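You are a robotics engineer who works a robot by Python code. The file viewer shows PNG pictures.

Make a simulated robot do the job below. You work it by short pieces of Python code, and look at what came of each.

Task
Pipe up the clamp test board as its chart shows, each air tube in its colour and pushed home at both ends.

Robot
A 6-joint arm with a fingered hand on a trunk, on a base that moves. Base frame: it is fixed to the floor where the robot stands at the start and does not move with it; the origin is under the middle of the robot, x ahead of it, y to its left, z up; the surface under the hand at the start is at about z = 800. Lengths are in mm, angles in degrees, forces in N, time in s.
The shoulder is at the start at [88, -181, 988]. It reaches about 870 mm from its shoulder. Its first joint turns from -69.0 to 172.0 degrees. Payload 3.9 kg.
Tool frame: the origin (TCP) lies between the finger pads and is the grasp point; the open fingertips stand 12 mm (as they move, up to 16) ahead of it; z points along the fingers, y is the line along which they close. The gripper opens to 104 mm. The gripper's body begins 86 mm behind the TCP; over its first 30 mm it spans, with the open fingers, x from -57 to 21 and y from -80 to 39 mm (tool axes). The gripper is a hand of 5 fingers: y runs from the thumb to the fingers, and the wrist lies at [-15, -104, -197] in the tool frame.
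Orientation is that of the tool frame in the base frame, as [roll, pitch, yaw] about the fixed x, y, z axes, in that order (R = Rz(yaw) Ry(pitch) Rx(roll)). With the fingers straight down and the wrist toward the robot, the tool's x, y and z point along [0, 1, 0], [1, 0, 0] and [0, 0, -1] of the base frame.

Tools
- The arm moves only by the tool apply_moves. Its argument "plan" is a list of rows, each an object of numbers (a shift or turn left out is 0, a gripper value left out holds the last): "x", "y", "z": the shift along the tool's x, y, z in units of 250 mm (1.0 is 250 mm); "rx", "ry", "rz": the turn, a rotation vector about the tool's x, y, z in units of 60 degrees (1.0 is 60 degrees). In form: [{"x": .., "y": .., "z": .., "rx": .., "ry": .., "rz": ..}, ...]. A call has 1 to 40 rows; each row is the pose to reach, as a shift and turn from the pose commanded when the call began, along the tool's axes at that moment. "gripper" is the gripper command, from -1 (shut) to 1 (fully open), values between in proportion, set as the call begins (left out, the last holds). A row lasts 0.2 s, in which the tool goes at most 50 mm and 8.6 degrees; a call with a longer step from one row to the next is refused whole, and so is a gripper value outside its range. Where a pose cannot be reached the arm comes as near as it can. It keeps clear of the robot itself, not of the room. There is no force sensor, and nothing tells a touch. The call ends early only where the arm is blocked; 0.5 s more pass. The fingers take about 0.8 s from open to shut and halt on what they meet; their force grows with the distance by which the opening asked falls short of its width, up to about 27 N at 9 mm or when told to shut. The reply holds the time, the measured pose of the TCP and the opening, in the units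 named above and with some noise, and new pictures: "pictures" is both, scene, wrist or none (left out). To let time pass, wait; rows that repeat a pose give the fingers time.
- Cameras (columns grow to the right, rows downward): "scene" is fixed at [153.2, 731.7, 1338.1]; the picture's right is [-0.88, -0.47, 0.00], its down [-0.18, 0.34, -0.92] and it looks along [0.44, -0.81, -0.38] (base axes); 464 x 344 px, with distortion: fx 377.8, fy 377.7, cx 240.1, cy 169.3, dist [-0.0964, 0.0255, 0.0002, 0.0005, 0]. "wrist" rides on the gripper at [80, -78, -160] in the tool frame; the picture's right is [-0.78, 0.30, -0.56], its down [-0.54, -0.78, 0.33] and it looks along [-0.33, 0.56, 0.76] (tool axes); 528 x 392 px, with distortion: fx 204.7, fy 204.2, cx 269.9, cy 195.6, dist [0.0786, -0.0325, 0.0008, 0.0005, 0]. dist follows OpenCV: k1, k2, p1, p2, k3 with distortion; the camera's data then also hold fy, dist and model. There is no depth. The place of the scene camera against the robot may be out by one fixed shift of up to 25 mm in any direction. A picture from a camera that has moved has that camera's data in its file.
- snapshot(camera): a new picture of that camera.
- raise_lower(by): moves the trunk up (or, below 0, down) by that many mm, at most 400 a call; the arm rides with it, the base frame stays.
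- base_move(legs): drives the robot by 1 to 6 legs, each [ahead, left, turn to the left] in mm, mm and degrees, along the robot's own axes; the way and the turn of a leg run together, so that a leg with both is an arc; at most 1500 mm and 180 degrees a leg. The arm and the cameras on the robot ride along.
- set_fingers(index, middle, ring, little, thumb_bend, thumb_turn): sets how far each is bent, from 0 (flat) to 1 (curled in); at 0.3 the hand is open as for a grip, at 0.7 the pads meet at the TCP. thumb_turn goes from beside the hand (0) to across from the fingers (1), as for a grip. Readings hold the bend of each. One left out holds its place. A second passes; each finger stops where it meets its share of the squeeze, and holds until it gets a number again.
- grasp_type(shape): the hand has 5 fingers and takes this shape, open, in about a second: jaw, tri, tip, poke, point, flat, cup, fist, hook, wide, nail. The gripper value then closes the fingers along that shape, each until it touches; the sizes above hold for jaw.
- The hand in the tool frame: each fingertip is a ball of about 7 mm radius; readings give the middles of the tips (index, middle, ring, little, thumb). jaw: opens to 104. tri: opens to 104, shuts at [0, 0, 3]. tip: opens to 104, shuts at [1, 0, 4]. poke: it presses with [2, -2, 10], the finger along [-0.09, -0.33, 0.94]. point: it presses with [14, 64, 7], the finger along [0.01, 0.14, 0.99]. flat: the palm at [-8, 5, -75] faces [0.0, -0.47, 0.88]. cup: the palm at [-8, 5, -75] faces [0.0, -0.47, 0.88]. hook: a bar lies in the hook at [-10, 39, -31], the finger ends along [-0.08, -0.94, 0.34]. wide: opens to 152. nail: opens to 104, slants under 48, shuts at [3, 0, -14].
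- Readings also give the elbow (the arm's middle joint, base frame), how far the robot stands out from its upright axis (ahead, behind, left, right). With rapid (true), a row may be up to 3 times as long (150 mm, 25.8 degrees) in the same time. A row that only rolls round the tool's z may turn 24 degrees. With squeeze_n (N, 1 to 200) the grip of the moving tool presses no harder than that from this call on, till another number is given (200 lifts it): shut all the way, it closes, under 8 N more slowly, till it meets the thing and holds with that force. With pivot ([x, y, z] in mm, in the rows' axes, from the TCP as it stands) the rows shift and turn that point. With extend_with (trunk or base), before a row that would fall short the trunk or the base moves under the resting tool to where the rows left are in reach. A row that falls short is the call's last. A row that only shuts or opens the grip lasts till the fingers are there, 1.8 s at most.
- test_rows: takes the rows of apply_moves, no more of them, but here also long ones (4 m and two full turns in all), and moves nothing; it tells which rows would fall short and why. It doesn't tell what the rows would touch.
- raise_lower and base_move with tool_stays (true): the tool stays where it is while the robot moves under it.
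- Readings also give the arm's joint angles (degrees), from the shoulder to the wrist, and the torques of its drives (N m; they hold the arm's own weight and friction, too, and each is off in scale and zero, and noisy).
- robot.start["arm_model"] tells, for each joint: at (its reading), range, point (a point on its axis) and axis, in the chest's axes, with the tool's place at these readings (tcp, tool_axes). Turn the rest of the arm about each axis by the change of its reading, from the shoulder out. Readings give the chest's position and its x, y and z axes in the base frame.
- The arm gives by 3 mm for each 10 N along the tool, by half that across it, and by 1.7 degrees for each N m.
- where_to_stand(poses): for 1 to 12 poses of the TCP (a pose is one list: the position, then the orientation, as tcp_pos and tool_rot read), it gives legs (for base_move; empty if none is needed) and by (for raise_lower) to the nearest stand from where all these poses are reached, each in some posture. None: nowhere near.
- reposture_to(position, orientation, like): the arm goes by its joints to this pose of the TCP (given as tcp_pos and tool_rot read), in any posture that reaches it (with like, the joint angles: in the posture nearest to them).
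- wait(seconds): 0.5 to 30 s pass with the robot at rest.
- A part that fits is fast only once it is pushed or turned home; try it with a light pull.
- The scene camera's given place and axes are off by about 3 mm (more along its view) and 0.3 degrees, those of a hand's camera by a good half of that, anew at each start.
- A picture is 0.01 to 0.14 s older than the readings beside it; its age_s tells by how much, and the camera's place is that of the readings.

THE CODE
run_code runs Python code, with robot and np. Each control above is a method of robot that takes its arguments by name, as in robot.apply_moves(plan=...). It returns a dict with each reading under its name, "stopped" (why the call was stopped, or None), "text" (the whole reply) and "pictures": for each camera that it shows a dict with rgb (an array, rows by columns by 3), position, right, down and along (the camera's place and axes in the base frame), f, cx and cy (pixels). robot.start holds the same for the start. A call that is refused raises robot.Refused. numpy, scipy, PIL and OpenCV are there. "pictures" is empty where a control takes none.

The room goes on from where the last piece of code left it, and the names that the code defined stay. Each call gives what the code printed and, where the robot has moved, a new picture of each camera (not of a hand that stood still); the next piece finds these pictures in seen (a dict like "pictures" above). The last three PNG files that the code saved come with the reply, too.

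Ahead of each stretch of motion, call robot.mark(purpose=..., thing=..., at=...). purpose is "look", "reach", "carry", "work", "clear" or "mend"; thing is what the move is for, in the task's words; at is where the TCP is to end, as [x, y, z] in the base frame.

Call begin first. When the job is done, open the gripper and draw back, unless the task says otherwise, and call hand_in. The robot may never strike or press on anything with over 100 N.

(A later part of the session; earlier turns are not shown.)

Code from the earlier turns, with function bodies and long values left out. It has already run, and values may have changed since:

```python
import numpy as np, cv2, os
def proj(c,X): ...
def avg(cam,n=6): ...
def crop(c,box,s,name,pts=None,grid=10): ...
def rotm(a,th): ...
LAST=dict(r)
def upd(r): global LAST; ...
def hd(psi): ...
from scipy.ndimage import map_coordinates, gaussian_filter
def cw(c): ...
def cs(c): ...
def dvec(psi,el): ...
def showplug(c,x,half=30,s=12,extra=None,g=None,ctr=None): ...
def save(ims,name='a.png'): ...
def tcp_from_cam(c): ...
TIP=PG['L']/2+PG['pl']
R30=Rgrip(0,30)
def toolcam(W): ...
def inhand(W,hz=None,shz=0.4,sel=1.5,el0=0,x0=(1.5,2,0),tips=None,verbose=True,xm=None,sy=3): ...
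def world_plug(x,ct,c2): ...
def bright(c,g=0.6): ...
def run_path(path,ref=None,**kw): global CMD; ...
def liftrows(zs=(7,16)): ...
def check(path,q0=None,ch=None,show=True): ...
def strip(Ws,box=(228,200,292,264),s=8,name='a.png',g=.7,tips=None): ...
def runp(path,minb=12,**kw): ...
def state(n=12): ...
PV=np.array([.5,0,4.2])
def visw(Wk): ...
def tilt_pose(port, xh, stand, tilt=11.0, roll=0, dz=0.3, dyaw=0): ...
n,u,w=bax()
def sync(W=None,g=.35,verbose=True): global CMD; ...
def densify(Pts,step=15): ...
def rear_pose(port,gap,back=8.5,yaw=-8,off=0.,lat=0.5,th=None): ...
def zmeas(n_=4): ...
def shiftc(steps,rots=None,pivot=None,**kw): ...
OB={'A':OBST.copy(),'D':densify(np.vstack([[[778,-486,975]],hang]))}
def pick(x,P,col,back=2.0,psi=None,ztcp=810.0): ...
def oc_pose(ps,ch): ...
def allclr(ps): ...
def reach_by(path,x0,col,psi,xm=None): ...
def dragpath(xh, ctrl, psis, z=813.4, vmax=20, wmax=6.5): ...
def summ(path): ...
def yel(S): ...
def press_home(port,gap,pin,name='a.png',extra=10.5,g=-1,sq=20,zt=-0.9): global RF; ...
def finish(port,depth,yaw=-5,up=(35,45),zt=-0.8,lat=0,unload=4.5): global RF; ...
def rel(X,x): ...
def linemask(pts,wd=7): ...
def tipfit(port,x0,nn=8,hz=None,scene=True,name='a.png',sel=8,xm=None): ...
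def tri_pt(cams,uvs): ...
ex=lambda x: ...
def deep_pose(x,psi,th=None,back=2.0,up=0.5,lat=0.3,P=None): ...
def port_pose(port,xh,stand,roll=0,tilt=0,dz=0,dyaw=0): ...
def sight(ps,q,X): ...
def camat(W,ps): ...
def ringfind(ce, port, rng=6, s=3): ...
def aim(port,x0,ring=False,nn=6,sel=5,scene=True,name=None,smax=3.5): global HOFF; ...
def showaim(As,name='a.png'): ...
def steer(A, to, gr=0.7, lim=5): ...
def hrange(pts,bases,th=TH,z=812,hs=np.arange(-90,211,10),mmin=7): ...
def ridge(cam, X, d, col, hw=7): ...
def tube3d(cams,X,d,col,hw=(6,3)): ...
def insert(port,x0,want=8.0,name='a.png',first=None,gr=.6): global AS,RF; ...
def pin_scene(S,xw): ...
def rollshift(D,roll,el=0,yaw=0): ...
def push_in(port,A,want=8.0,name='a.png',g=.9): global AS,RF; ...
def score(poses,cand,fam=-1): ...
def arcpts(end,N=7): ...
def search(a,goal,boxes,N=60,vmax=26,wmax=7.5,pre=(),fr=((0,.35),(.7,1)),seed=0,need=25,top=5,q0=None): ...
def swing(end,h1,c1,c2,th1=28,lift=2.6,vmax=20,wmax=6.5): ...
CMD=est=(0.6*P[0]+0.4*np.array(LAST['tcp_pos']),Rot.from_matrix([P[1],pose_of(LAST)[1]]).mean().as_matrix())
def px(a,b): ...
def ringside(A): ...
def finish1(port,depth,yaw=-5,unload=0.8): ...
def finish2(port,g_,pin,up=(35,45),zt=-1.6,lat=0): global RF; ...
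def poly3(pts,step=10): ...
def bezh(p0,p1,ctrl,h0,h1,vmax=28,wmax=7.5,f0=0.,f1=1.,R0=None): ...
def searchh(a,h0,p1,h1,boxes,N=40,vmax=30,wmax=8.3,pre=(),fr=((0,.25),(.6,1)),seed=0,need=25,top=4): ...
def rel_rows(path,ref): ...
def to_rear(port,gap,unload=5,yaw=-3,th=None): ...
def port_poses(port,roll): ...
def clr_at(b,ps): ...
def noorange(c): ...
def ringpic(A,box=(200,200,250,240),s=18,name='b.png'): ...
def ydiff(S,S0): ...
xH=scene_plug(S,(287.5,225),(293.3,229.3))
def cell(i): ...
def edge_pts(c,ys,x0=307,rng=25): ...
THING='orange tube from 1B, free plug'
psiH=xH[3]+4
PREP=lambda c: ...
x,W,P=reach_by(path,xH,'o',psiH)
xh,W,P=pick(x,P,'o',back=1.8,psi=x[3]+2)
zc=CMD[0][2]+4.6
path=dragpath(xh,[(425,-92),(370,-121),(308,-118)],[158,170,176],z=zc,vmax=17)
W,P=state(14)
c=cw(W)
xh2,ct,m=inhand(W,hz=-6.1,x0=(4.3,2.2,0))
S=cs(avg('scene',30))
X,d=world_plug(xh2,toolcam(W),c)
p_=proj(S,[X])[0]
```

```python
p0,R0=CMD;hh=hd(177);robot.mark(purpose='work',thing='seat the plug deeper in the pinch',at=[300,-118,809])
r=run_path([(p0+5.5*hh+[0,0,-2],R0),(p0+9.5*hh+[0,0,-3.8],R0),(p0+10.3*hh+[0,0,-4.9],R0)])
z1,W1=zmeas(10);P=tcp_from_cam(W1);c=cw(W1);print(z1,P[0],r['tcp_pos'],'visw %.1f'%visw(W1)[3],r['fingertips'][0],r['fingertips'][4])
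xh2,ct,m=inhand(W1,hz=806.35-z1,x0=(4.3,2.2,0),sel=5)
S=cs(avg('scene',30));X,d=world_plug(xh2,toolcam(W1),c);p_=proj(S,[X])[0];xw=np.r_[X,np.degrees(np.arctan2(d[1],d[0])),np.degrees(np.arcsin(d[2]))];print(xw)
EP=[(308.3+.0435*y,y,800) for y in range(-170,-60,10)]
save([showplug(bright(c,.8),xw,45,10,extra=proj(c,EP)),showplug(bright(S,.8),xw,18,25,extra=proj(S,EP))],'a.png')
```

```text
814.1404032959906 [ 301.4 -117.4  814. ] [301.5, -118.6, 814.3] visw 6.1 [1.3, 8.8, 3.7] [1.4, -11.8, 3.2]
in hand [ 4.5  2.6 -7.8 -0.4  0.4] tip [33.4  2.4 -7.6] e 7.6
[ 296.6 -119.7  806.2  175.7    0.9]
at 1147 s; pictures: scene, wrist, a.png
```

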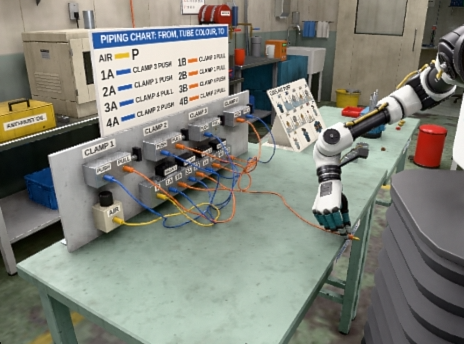

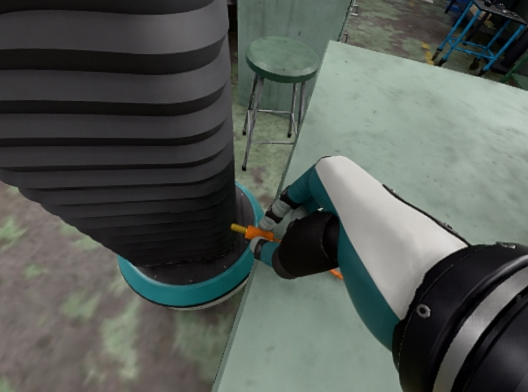

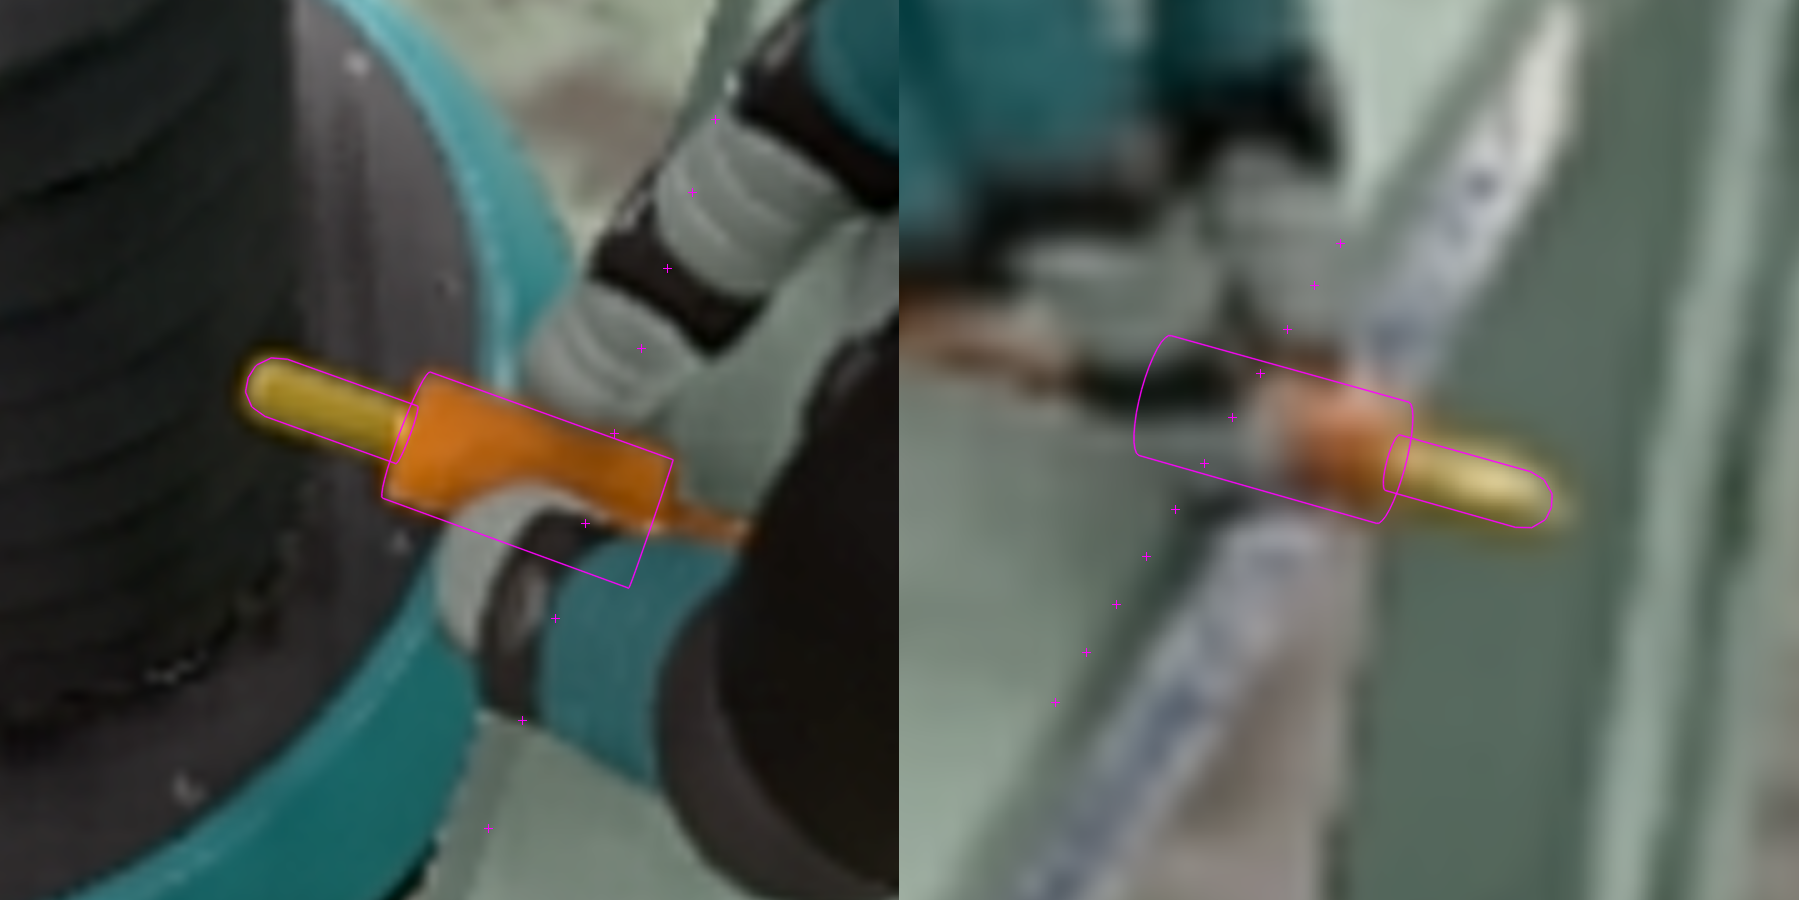

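```python
W1,P=state(20);c=cw(W1);L=c['rgb'].astype(float).mean(2);xs=np.arange(290,315,.5)
for y in (-30,-50,-65,-150,-160,-175,-190):
    p=np.zeros(len(xs))
    for dy in (-3,0,3):
        uv=proj(c,np.c_[xs,np.full(len(xs),y+dy),np.full(len(xs),800.)]);p+=map_coordinates(L,[uv[:,1],uv[:,0]],order=3)/3
    x0=308.3+.0435*y;k_=(xs>x0-3)&(xs<x0+4);g=np.gradient(p);print(y,'line %.1f'%x0,'edge',xs[k_][g[k_].argmax()],p[k_].round(0))
print(P[0],[P[0]+P[1]@np.array(LAST['fingertips'][i]) for i in (0,4)])
```

```text
-30 line 307.0 edge 307.5 [ 83.  82.  81.  81.  82.  90. 104. 119. 133. 143. 147. 148. 147. 146.]
-50 line 306.1 edge 306.5 [ 75.  74.  73.  74.  78.  90. 106. 122. 133. 139. 140. 137. 130. 120.]
-65 line 305.5 edge 305.0 [73. 69. 68. 69. 71. 81. 92. 92. 74. 49. 30. 20. 17. 16.]
-150 line 301.8 edge 302.0 [82. 81. 81. 80. 80. 82. 88. 94. 97. 97. 96. 96. 97. 98.]
-160 line 301.3 edge 301.5 [ 86.  88.  87.  86.  86.  86.  96. 112. 121. 119. 118. 117. 118. 118.]
-175 line 300.7 edge 301.0 [103. 106. 104. 103. 103. 107. 115. 126. 132. 133. 132. 132. 132. 132.]
-190 line 300.0 edge 300.5 [116. 112. 110. 109. 106. 110. 129. 144. 147. 146. 146. 145. 145. 145.]
[ 301.4 -117.4  814. ] [array([ 299.1, -108.4,  811.4]), array([ 297.8, -129. ,  811.8])]
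at 1147 s; pictures: none, as the robot has not moved
```

```python
p0,R0=CMD;sh=0.9*hd(267)+1.4*hh;t=-5.4
r=run_path([(p0+[0,0,-.4],R0),(p0+sh*.5+[0,0,-.6],R0),(p0+sh+[0,0,t*.4],R0),(p0+sh+[0,0,t*.8],R0),(p0+sh+[0,0,t],R0)],gripper=-0.76)
z2,W2=zmeas(12);P=tcp_from_cam(W2);c=cw(W2);print(z2,P[0],r['tcp_pos'],'visw %.1f'%visw(W2)[3],r['fingertips'][0],r['fingertips'][4])
xc,ct,m=inhand(W2,hz=806.35-z2,x0=(3,2.2,0),sel=8)
S=cs(avg('scene',30));X,d=world_plug(xc,toolcam(W2),c);xw=np.r_[X,np.degrees(np.arctan2(d[1],d[0])),np.degrees(np.arcsin(d[2]))];print(xw);pin_scene(S,xw)
save([showplug(bright(c,.8),xw,45,10,extra=proj(c,EP)),showplug(bright(S,.8),xw,18,25,extra=proj(S,EP))],'a.png')
```

```text
807.7552078546906 [ 298.  -116.9  808. ] [298.3, -118.1, 807.5] visw 11.7 [0.3, 13.6, 4.0] [0.7, -13.3, 2.5]
in hand [ 1.6  2.4 -1.4 -6.7 -2.8] tip [30.2 -1.  -2.8] e 9.1
[ 296.3 -119.2  806.6  169.5   -2.4]
pin above fit -0.8 mm (contrast 75)
at 1149 s; pictures: scene, wrist, a.png
```

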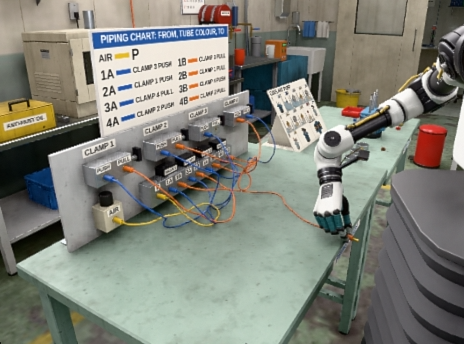

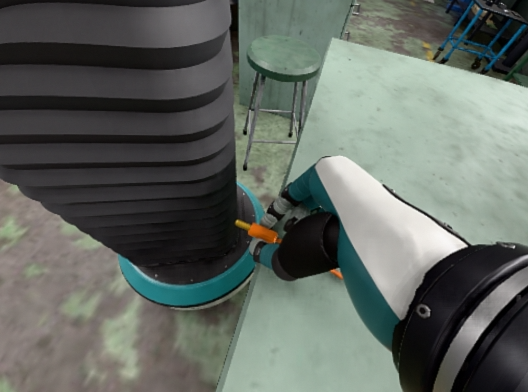

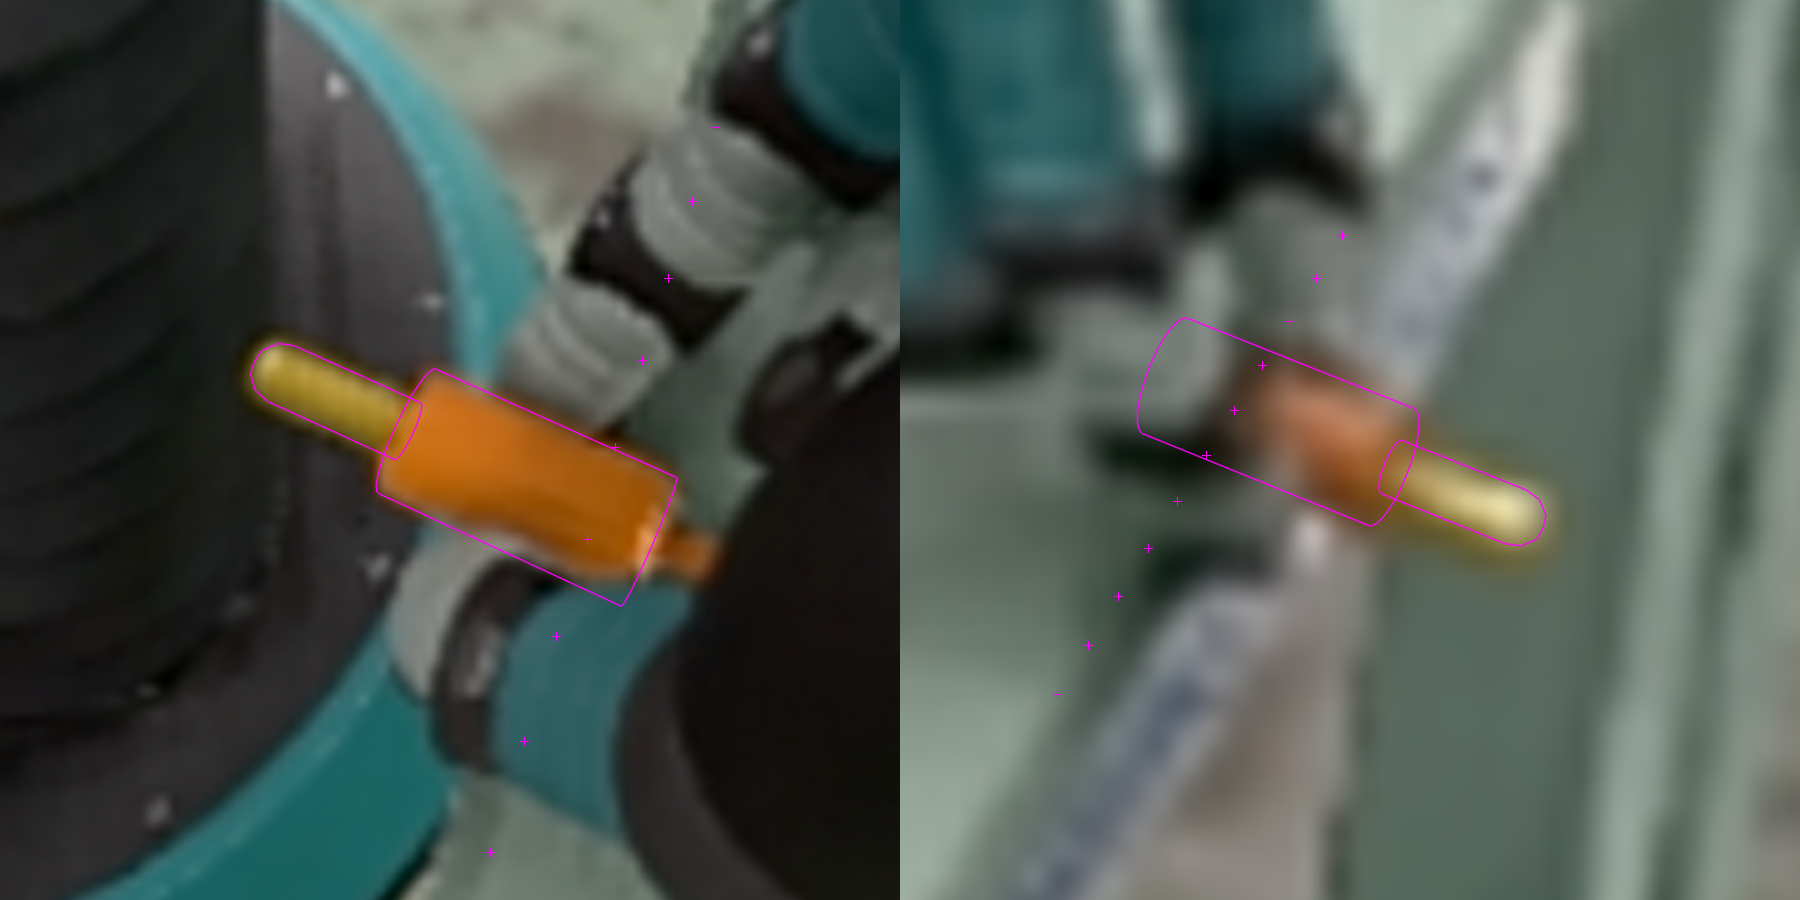

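```python
p0,R0=CMD;pv=R0@PV;Q=rotm(w,np.radians(-3));g=(p0-1.4*hh+0.7*hd(267)+[0,0,.4]+pv-Q@pv,Q@R0)
r=run_path([g,g]);r=upd(robot.apply_moves(plan=[dict(x=0)]*4,gripper=-1,squeeze_n=8));z,W=zmeas(10);hz=805.9-z
xh,ct,m=inhand(W,hz=hz,x0=(3,2,-2),el0=-3,sel=5);print('hz %.1f'%hz,r['fingertips'][0],r['fingertips'][4],'visw %.1f'%visw(W)[3]);strip([W2,W],box=(222,204,286,264),s=8,name='b.png')
S=cs(avg('scene',30));crop(bright(S,.9),(190,120,370,260),10,'s.png',None,10)
```

```text
in hand [ 1.9  0.5 -3.6 -1.1 -2.9] tip [30.8 -0.1 -5.1] e 10.6
hz -3.6 [1.7, 11.5, 4.1] [-0.2, -10.8, 3.1] visw 8.9
at 1151 s; pictures: scene, wrist, b.png, s.png
```

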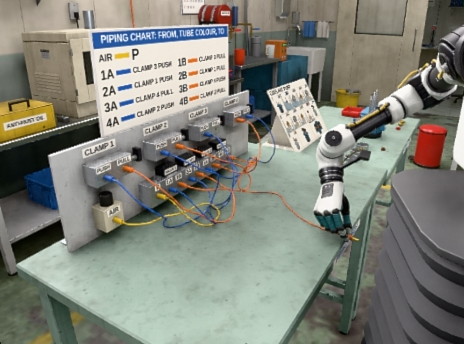

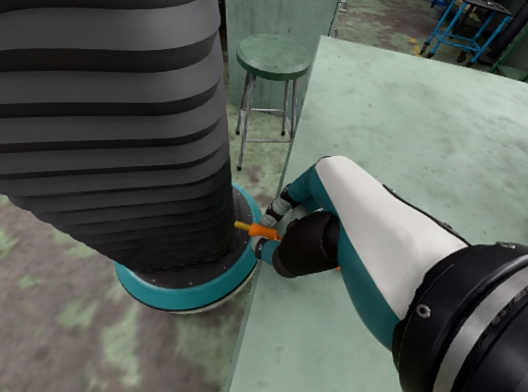

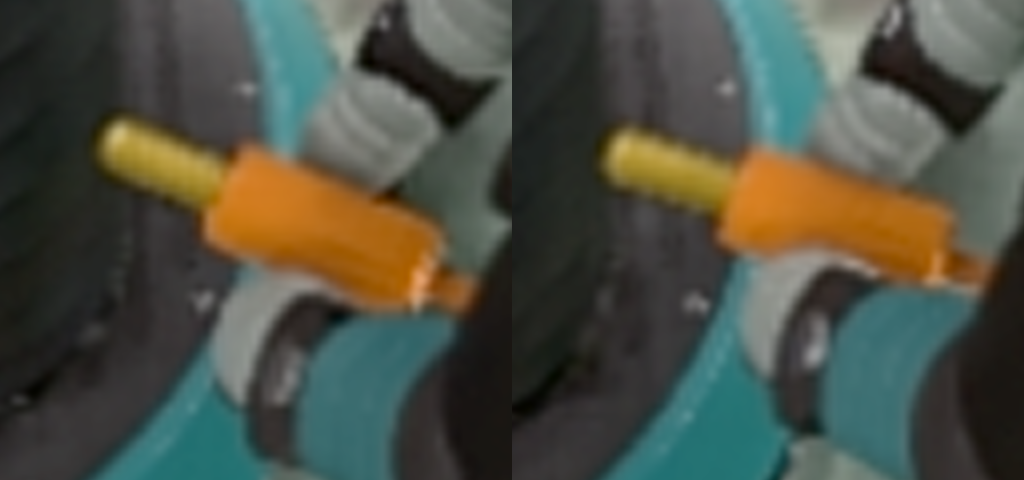

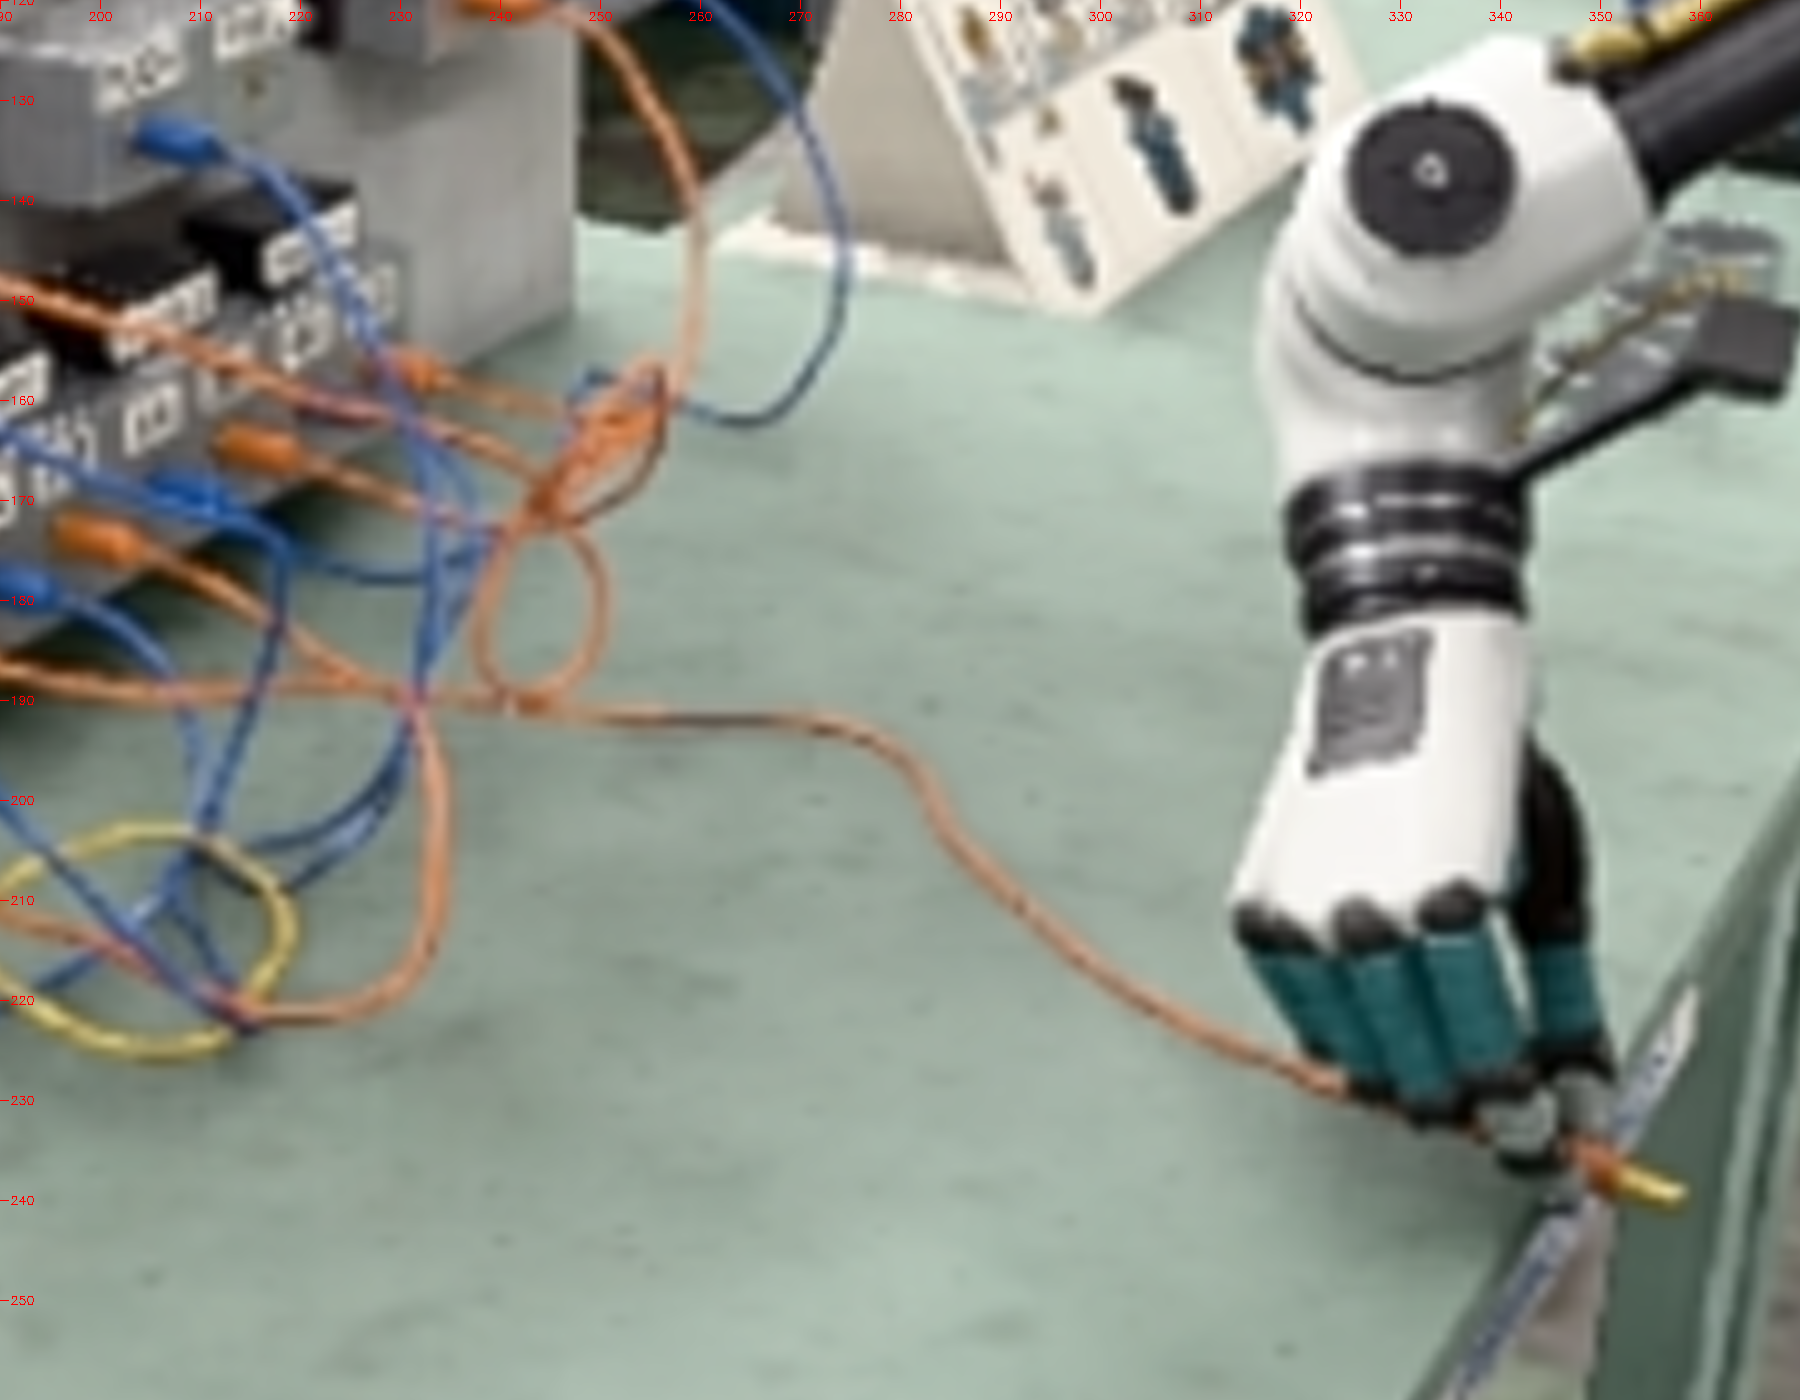

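```python
sync(W,g=.6)
OB['H']=densify([(800,-87,855),(769,-85,856),(737,-91,851),(706,-113,846),(665,-160,830),(630,-195,812)],10)
OB['G']=np.vstack([OB['G'],densify([(660,-225,880),(630,-225,860),(612,-225,830)],10)])
OBST=np.vstack([np.array(v) for v in OB.values()])
xq=np.array([1.8,.8,-3.3,0,2]);pre=liftrows((2.5,7,15));a=pre[-1]
h0=np.degrees(np.arctan2(a[1][1,0],a[1][0,0]));print(h0)
gmid=tilt_pose('C3PULL',xq,80,tilt=0,roll=0,dz=3);hg=np.degrees(np.arctan2(gmid[1][1,0],gmid[1][0,0]));print(gmid[0],hg,allclr(gmid))
path=searchh(a,h0,gmid[0],hg,[((330,-110,850),(460,30,900)),((460,-60,840),(600,80,920)),((520,-290,900),(620,-100,1010))],N=140,vmax=28,wmax=8.0,pre=pre,fr=((0,.15),(.6,.9)),need=30,top=6)
print(summ(path));print(robot.test_rows(plan=rel_rows(path[:40],CMD))['text'][:100])
for i,(p,R) in enumerate(path):print(i,p.round(0),round(np.degrees(np.arctan2(R[1,0],R[0,0]))),end=' | ')
```

```text
measured - commanded [-3.7 -2.   4.8]
173.0
[ 680.6 -283.2  981.3] -2.592709102829413 ([23.0, 37.0, 0.0, 84.0, -8.0, -95.0, 110.0], 'mg 20 sv 77 board 100 table 170', {})
sv 33 mg 16 dq 12 clr 44 board 100 rows 30 [(460, 10, 860), (460, 70, 860), (540, -160, 910)] (0.04, 0.89)
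sv 33 mg 14 dq 15 clr 59 board 100 rows 29 [(450, 0, 860), (550, 0, 850), (560, -240, 990)] (0.0, 0.89)
sv 33 mg 17 dq 15 clr 53 board 100 rows 29 [(430, 20, 850), (540, 20, 920), (550, -240, 910)] (0.0, 0.88)
sv 33 mg 15 dq 13 clr 39 board 100 rows 30 [(330, -20, 860), (560, 70, 860), (580, -180, 960)] (0.03, 0.89)
sv 33 mg 17 dq 12 clr 34 board 100 rows 31 [(450, 30, 860), (550, -20, 840), (600, -230, 940)] (0.09, 0.85)
sv 33 mg 13 dq 12 clr 54 board 100 rows 32 [(410, -10, 890), (590, 80, 870), (560, -260, 980)] (0.1, 0.86)
rows 30 ikerr 0.0 margin 16 sv 33 dq 12 board 100 table 14 q end [ 21.  38.   0.  85.  -8. -94. 113.]
obst 55.0 pin 49
True
every row is in reach
fingertips at the last pose, as now bent (base frame): [[686.0, -294.0, 976.0]
0 [ 300. -118.  810.] 173 | 1 [ 300. -118.  815.] 173 | 2 [ 300. -118.  823.] 173 | 3 [ 311. -109.  825.] 173 | 4 [332. -92. 830.] 168 | 5 [353. -74. 835.] 161 | 6 [371. -58. 840.] 153 | 7 [389. -44. 844.] 145 | 8 [405. -32. 849.] 137 | 9 [423. -23. 854.] 129 | 10 [440. -18. 859.] 121 | 11 [458. -20. 866.] 113 | 12 [473. -27. 873.] 106 | 13 [486. -38. 879.] 98 | 14 [497. -51. 884.] 90 | 15 [508. -64. 890.] 82 | 16 [518. -78. 895.] 74 | 17 [528. -92. 901.] 66 | 18 [ 538. -106.  906.] 58 | 19 [ 548. -121.  911.] 50 | 20 [ 559. -136.  917.] 43 | 21 [ 570. -152.  923.] 35 | 22 [ 581. -169.  929.] 27 | 23 [ 594. -186.  936.] 19 | 24 [ 608. -204.  944.] 11 | 25 [ 624. -224.  952.] 3 | 26 [ 641. -244.  961.] -3 | 27 [ 659. -263.  970.] -3 | 28 [ 673. -276.  977.] -3 | 29 [ 681. -283.  981.] -3 |
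at 1151 s; pictures: scene, wrist
```

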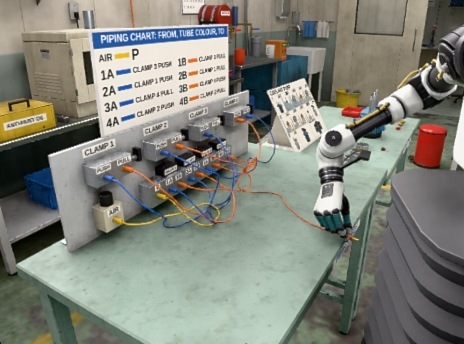

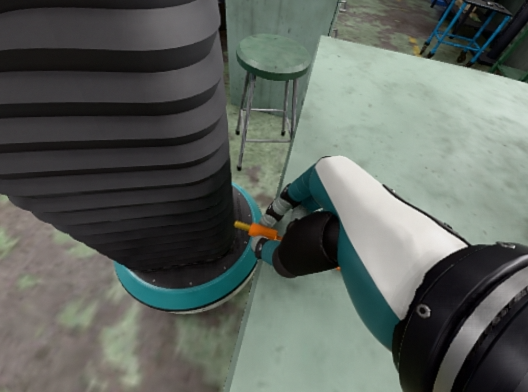

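```python
robot.mark(purpose='carry',thing=THING+' to CLAMP 3 PULL',at=path[-1][0].round(0).tolist())
k=16;r=runp(path[:k+1],minb=8,gripper=-1,squeeze_n=10)
W,P=state(10);x2,ct,m=inhand(W,hz=-3.2,x0=(2,.8,0),sel=8);print('visw %.1f'%visw(W)[3],r['fingertips'][0],r['fingertips'][4])
S=cs(avg('scene',20));save([showplug(bright(ct,.8),x2,36,8),crop(bright(S,.9),(195,130,345,255),8,None,None,10)],'a.png')
```

```text
rows 17 ikerr 0.0 margin 20 sv 33 dq 12 board 232 table 14 q end [-26.  47.   0. 124.  14. -50.  82.]
t 1155.9 tcp [521.2, -80.2, 894.8] rot [-179.5, -27.8, 73.9] open 11.0 stopped None
  q [-26.6, 48.6, 0.0, 124.4, 13.8, -50.5, 83.2] base [25.8, 103.4, 21.9] trunk [-384.0, 73.0]
  bend [0.66, 0.99, 1.0, 1.0, 0.67, 1.0] tips [[1.2, 11.8, 3.9], [-8.7, -2.7, -57.3], [-25.1, -4.6, -64.7], [-36.7, -5.4, -69.5], [-0.2, -10.8, 3.1]]
in hand [ 1.3  0.4 -3.2 -0.6 -0.9] tip [30.2  0.1 -3.6] e 9.1
visw 9.2 [1.2, 11.8, 3.9] [-0.2, -10.8, 3.1]
at 1156 s; pictures: scene, wrist, a.png
```

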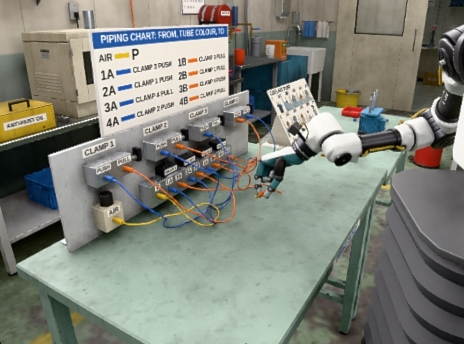

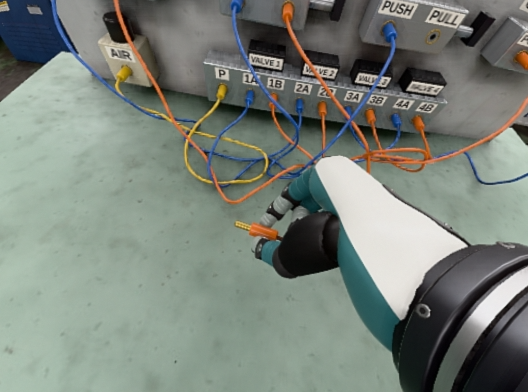

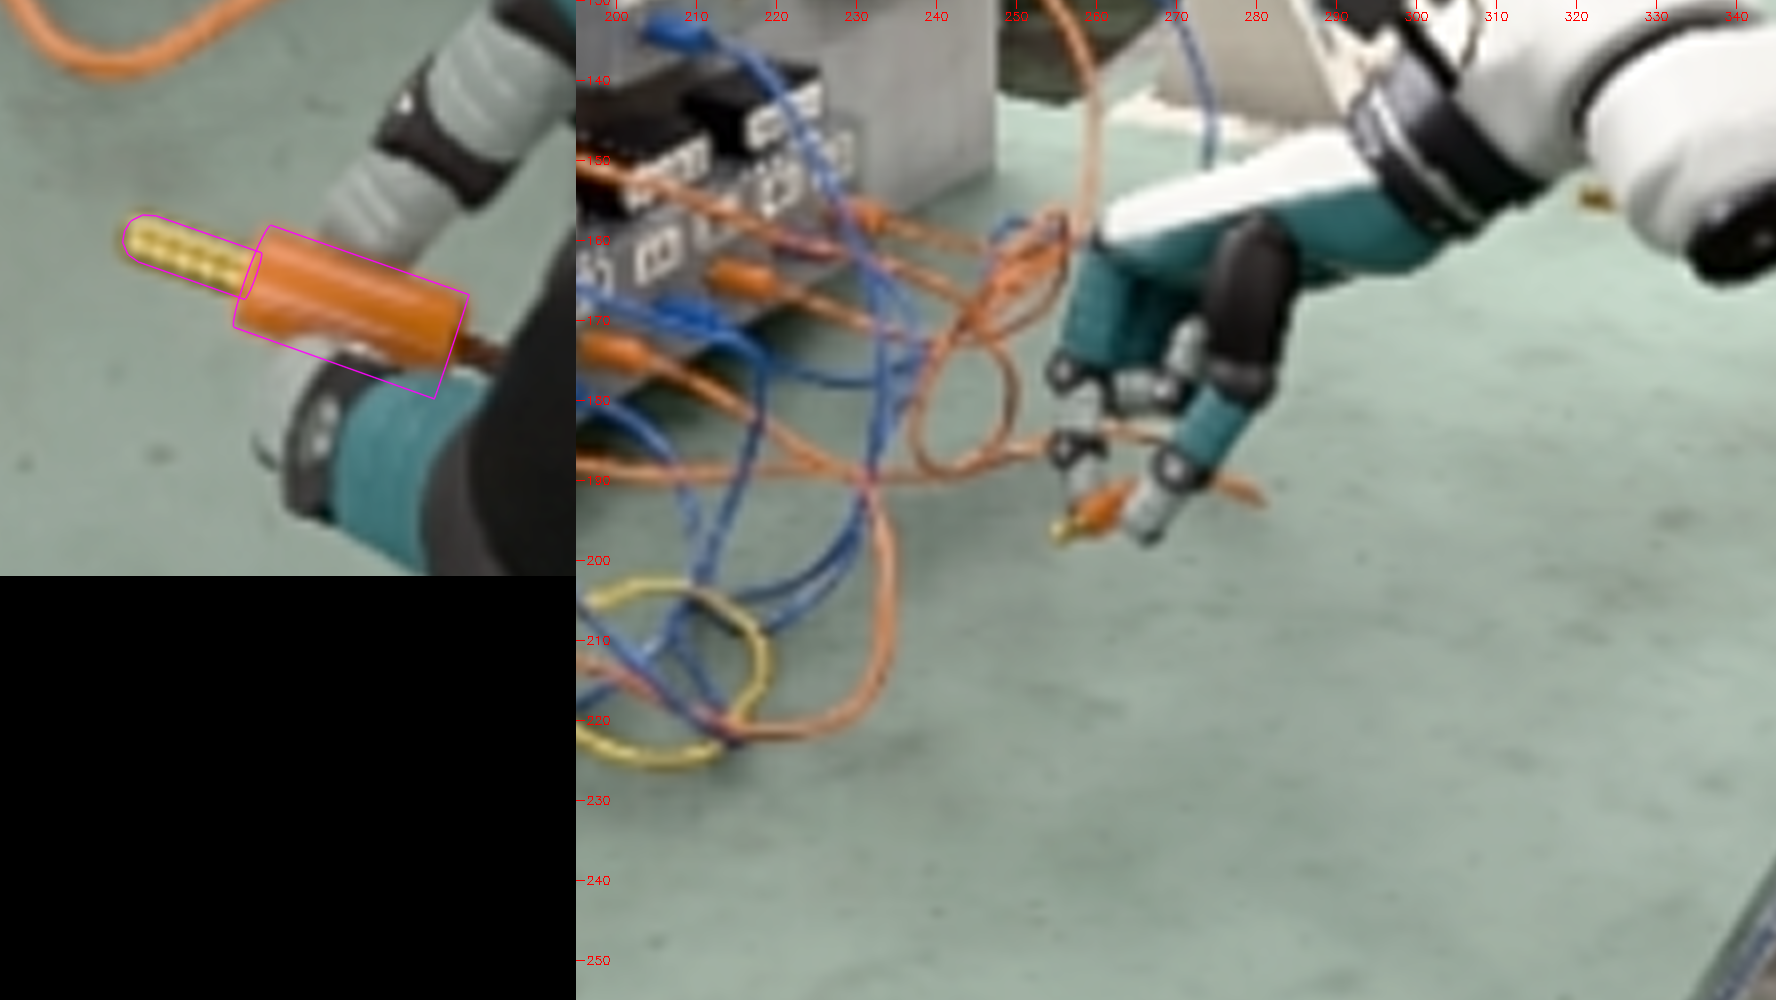

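```python
r=runp(path[k+1:],minb=8)
W,P=state(10);x2,ct,m=inhand(W,hz=-3.0,x0=(x2[0],x2[1],x2[3]),sel=8);print('visw %.1f'%visw(W)[3],r['fingertips'][0],r['fingertips'][4])
S=cs(avg('scene',20));save([showplug(bright(ct,.8),x2,36,8),crop(bright(S,.9),(195,105,320,225),8,None,None,10)],'a.png')
```

```text
rows 13 ikerr 0.0 margin 16 sv 46 dq 6 board 100 table 105 q end [ 21.  37.   0.  85.  -8. -94. 112.]
t 1159.5 tcp [682.6, -283.5, 978.9] rot [179.9, -27.4, -2.4] open 8.6 stopped None
  q [21.0, 37.5, 0.0, 85.6, -7.8, -94.9, 111.9] base [25.8, 103.4, 21.9] trunk [-384.0, 73.0]
  bend [0.66, 0.99, 1.0, 1.0, 0.68, 1.0] tips [[0.8, 10.7, 3.5], [-8.9, -2.7, -56.1], [-25.1, -4.6, -64.7], [-36.7, -5.4, -69.5], [0.1, -11.8, 2.8]]
in hand [ 2.   1.1 -3.  -1.6  1.7] tip [30.9  0.3 -2.2] e 10.1
visw 10.3 [0.8, 10.7, 3.5] [0.1, -11.8, 2.8]
at 1160 s; pictures: scene, wrist, a.png
```

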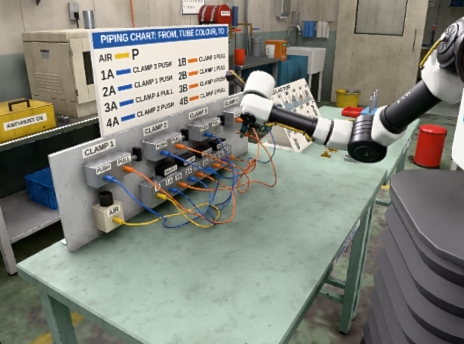

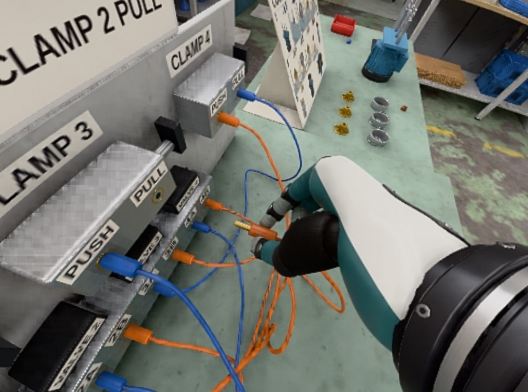

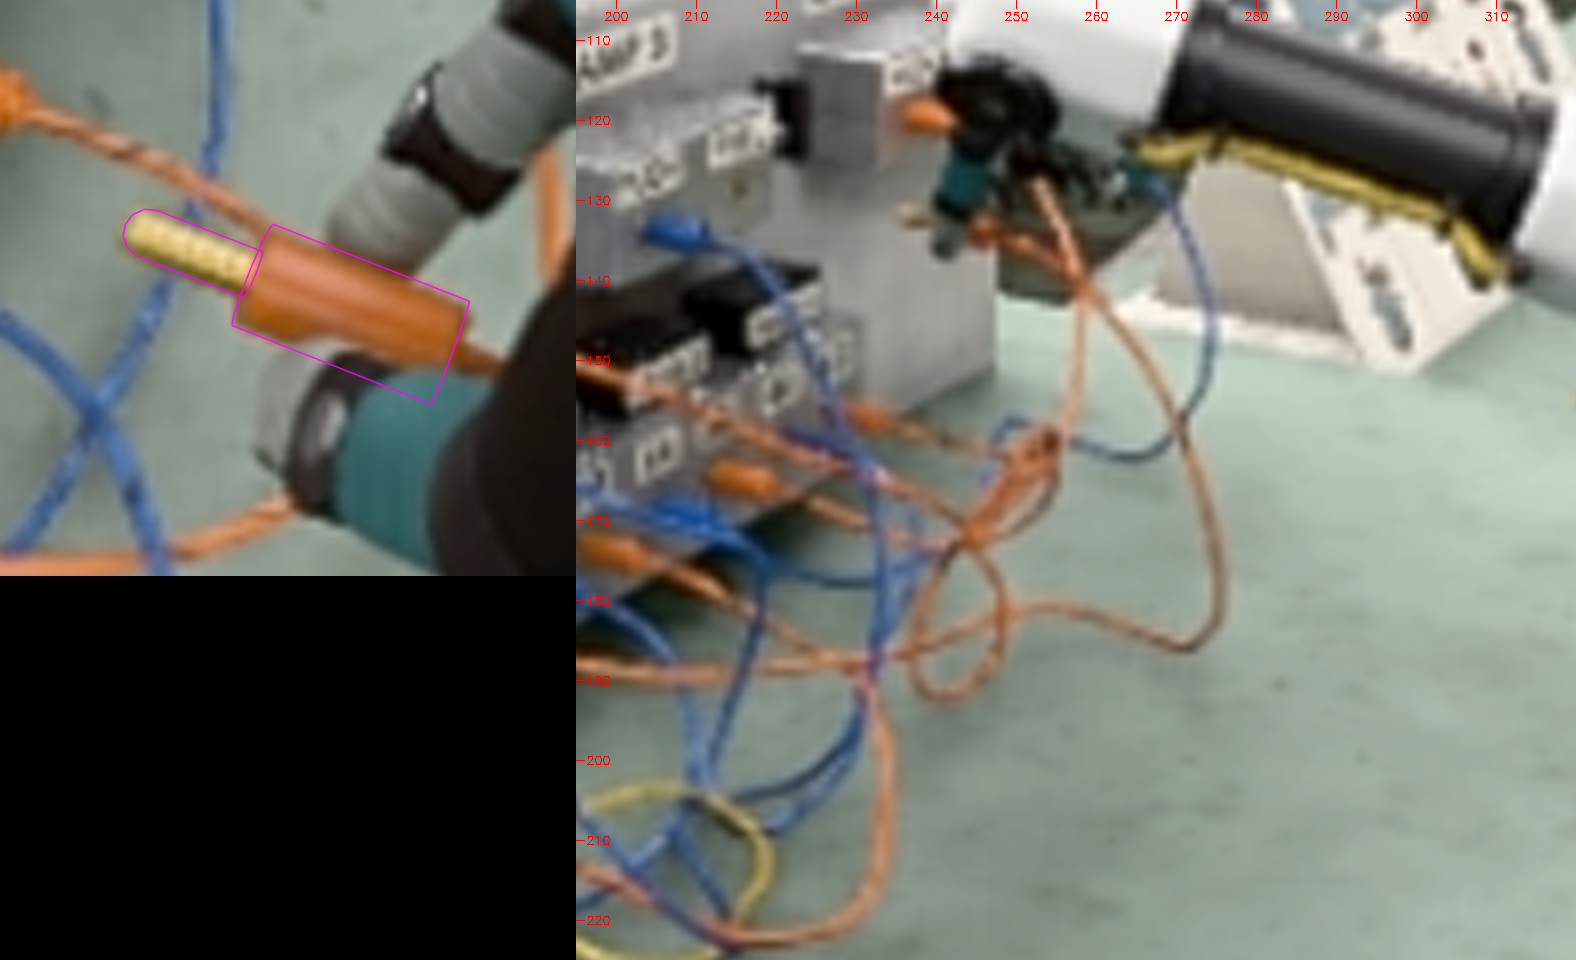

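```python
S0=cs(avg('scene',60));HOFF=np.zeros(3)
for hz in (-3.0,-1.5):
    A=aim('C3PULL',np.array([2,1,hz,-1.5,2]),ring=True,sel=8,nn=12)
showaim([A]);print(ringside(A))
```

```text
ring [-1.   0.1] 0.73 0.95 hand off [ 0.2  0.9 -0.3]
in hand [ 2.   1.1 -3.  -1.3  2.4] e 10.1 tip [-78.9   1.1   2.1] yaw -1.2 el 1.9 visw 10.4 centre [1.7 1.3]
pin above fit -0.1 mm (contrast 28)
   with scene: tip [-78.9   1.1   2. ] yaw -1.2 el 1.7
ring [-1.   0.1] 0.73 0.95 hand off [ 0.2  0.9 -0.3]
in hand [ 1.8  1.8 -1.5 -1.9  1.3] e 10.1 tip [-79.1   1.5   3.2] yaw -1.7 el 0.8 visw 10.4 centre [2.3 2.8]
pin above fit -0.9 mm (contrast 28)
   with scene: tip [-79.1   1.2   2.3] yaw -2.2 el -0.2
ring edges -9.0 8.5 peak 32
-0.25
at 1160 s; pictures: a.png
```

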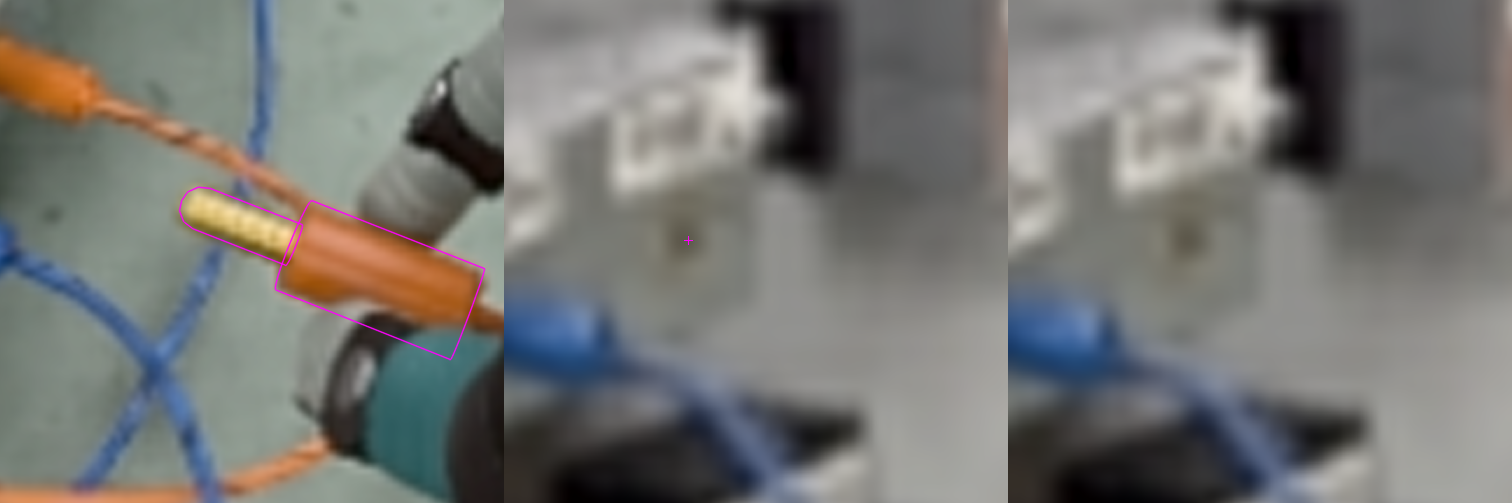

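```python
A=aim('C3PULL',np.array([2,1.4,-2.4,-1.5,2]),ring=True,sel=8,nn=12)
print(allclr((CMD[0]+88*n,CMD[1])),allclr(rear_pose('C3PULL',-7,yaw=-5)))
robot.mark(purpose='carry',thing=THING+' to CLAMP 3 PULL',at=(CMD[0]+61*n).round(0).tolist())
o=A['o'];D=np.array([-18-o[0],-o[1],-o[2]]);pv=R30.T@(A['x'][:3]+(TIP-2.9)*dvec(A['x'][3],A['x'][4]));fs=(.18,.48,.76,.93,1)
r=shiftc([D*f for f in fs],[(-A['yaw']*.6*f,-A['el']*.6*f) for f in fs],pv)
A=aim('C3PULL',A['x'],ring=True,sel=8,nn=20);showaim([A]);print(ringside(A));ringpic(A,box=(195,198,255,240),s=15)
```

```text
ring [-1.   0.1] 0.73 0.95 hand off [ 0.2  0.9 -0.3]
in hand [ 2.   1.4 -2.4 -1.5  1.9] e 9.9 tip [-79.    1.3   2.6] yaw -1.4 el 1.5 visw 10.3 centre [1.9 1.9]
pin above fit -0.4 mm (contrast 29)
   with scene: tip [-79.    1.1   2.2] yaw -1.6 el 1.0
([43.0, 30.0, 0.0, 53.0, -19.0, -78.0, 107.0], 'mg 37 sv 68 board 12 table 170', {}) ([44.0, 29.0, 0.0, 51.0, -21.0, -81.0, 111.0], 'mg 34 sv 66 board 17 table 167', {})
ring [-2. -4.] 0.39 0.70 hand off [1.1 0.3 0.1]
in hand [ 1.3  0.2 -2.4  0.9 -1.4] e 14.4 tip [-16.8   0.2  -1.9] yaw 2.1 el -2.5 visw 10.0 centre [-0.8 -0.8]
pin above fit 0.3 mm (contrast 23)
   with scene: tip [-16.8   0.3  -1.7] yaw 2.3 el -2.1
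ring edges -9.5 9.0 peak 20
-0.25
at 1161 s; pictures: scene, wrist, a.png, b.png
```

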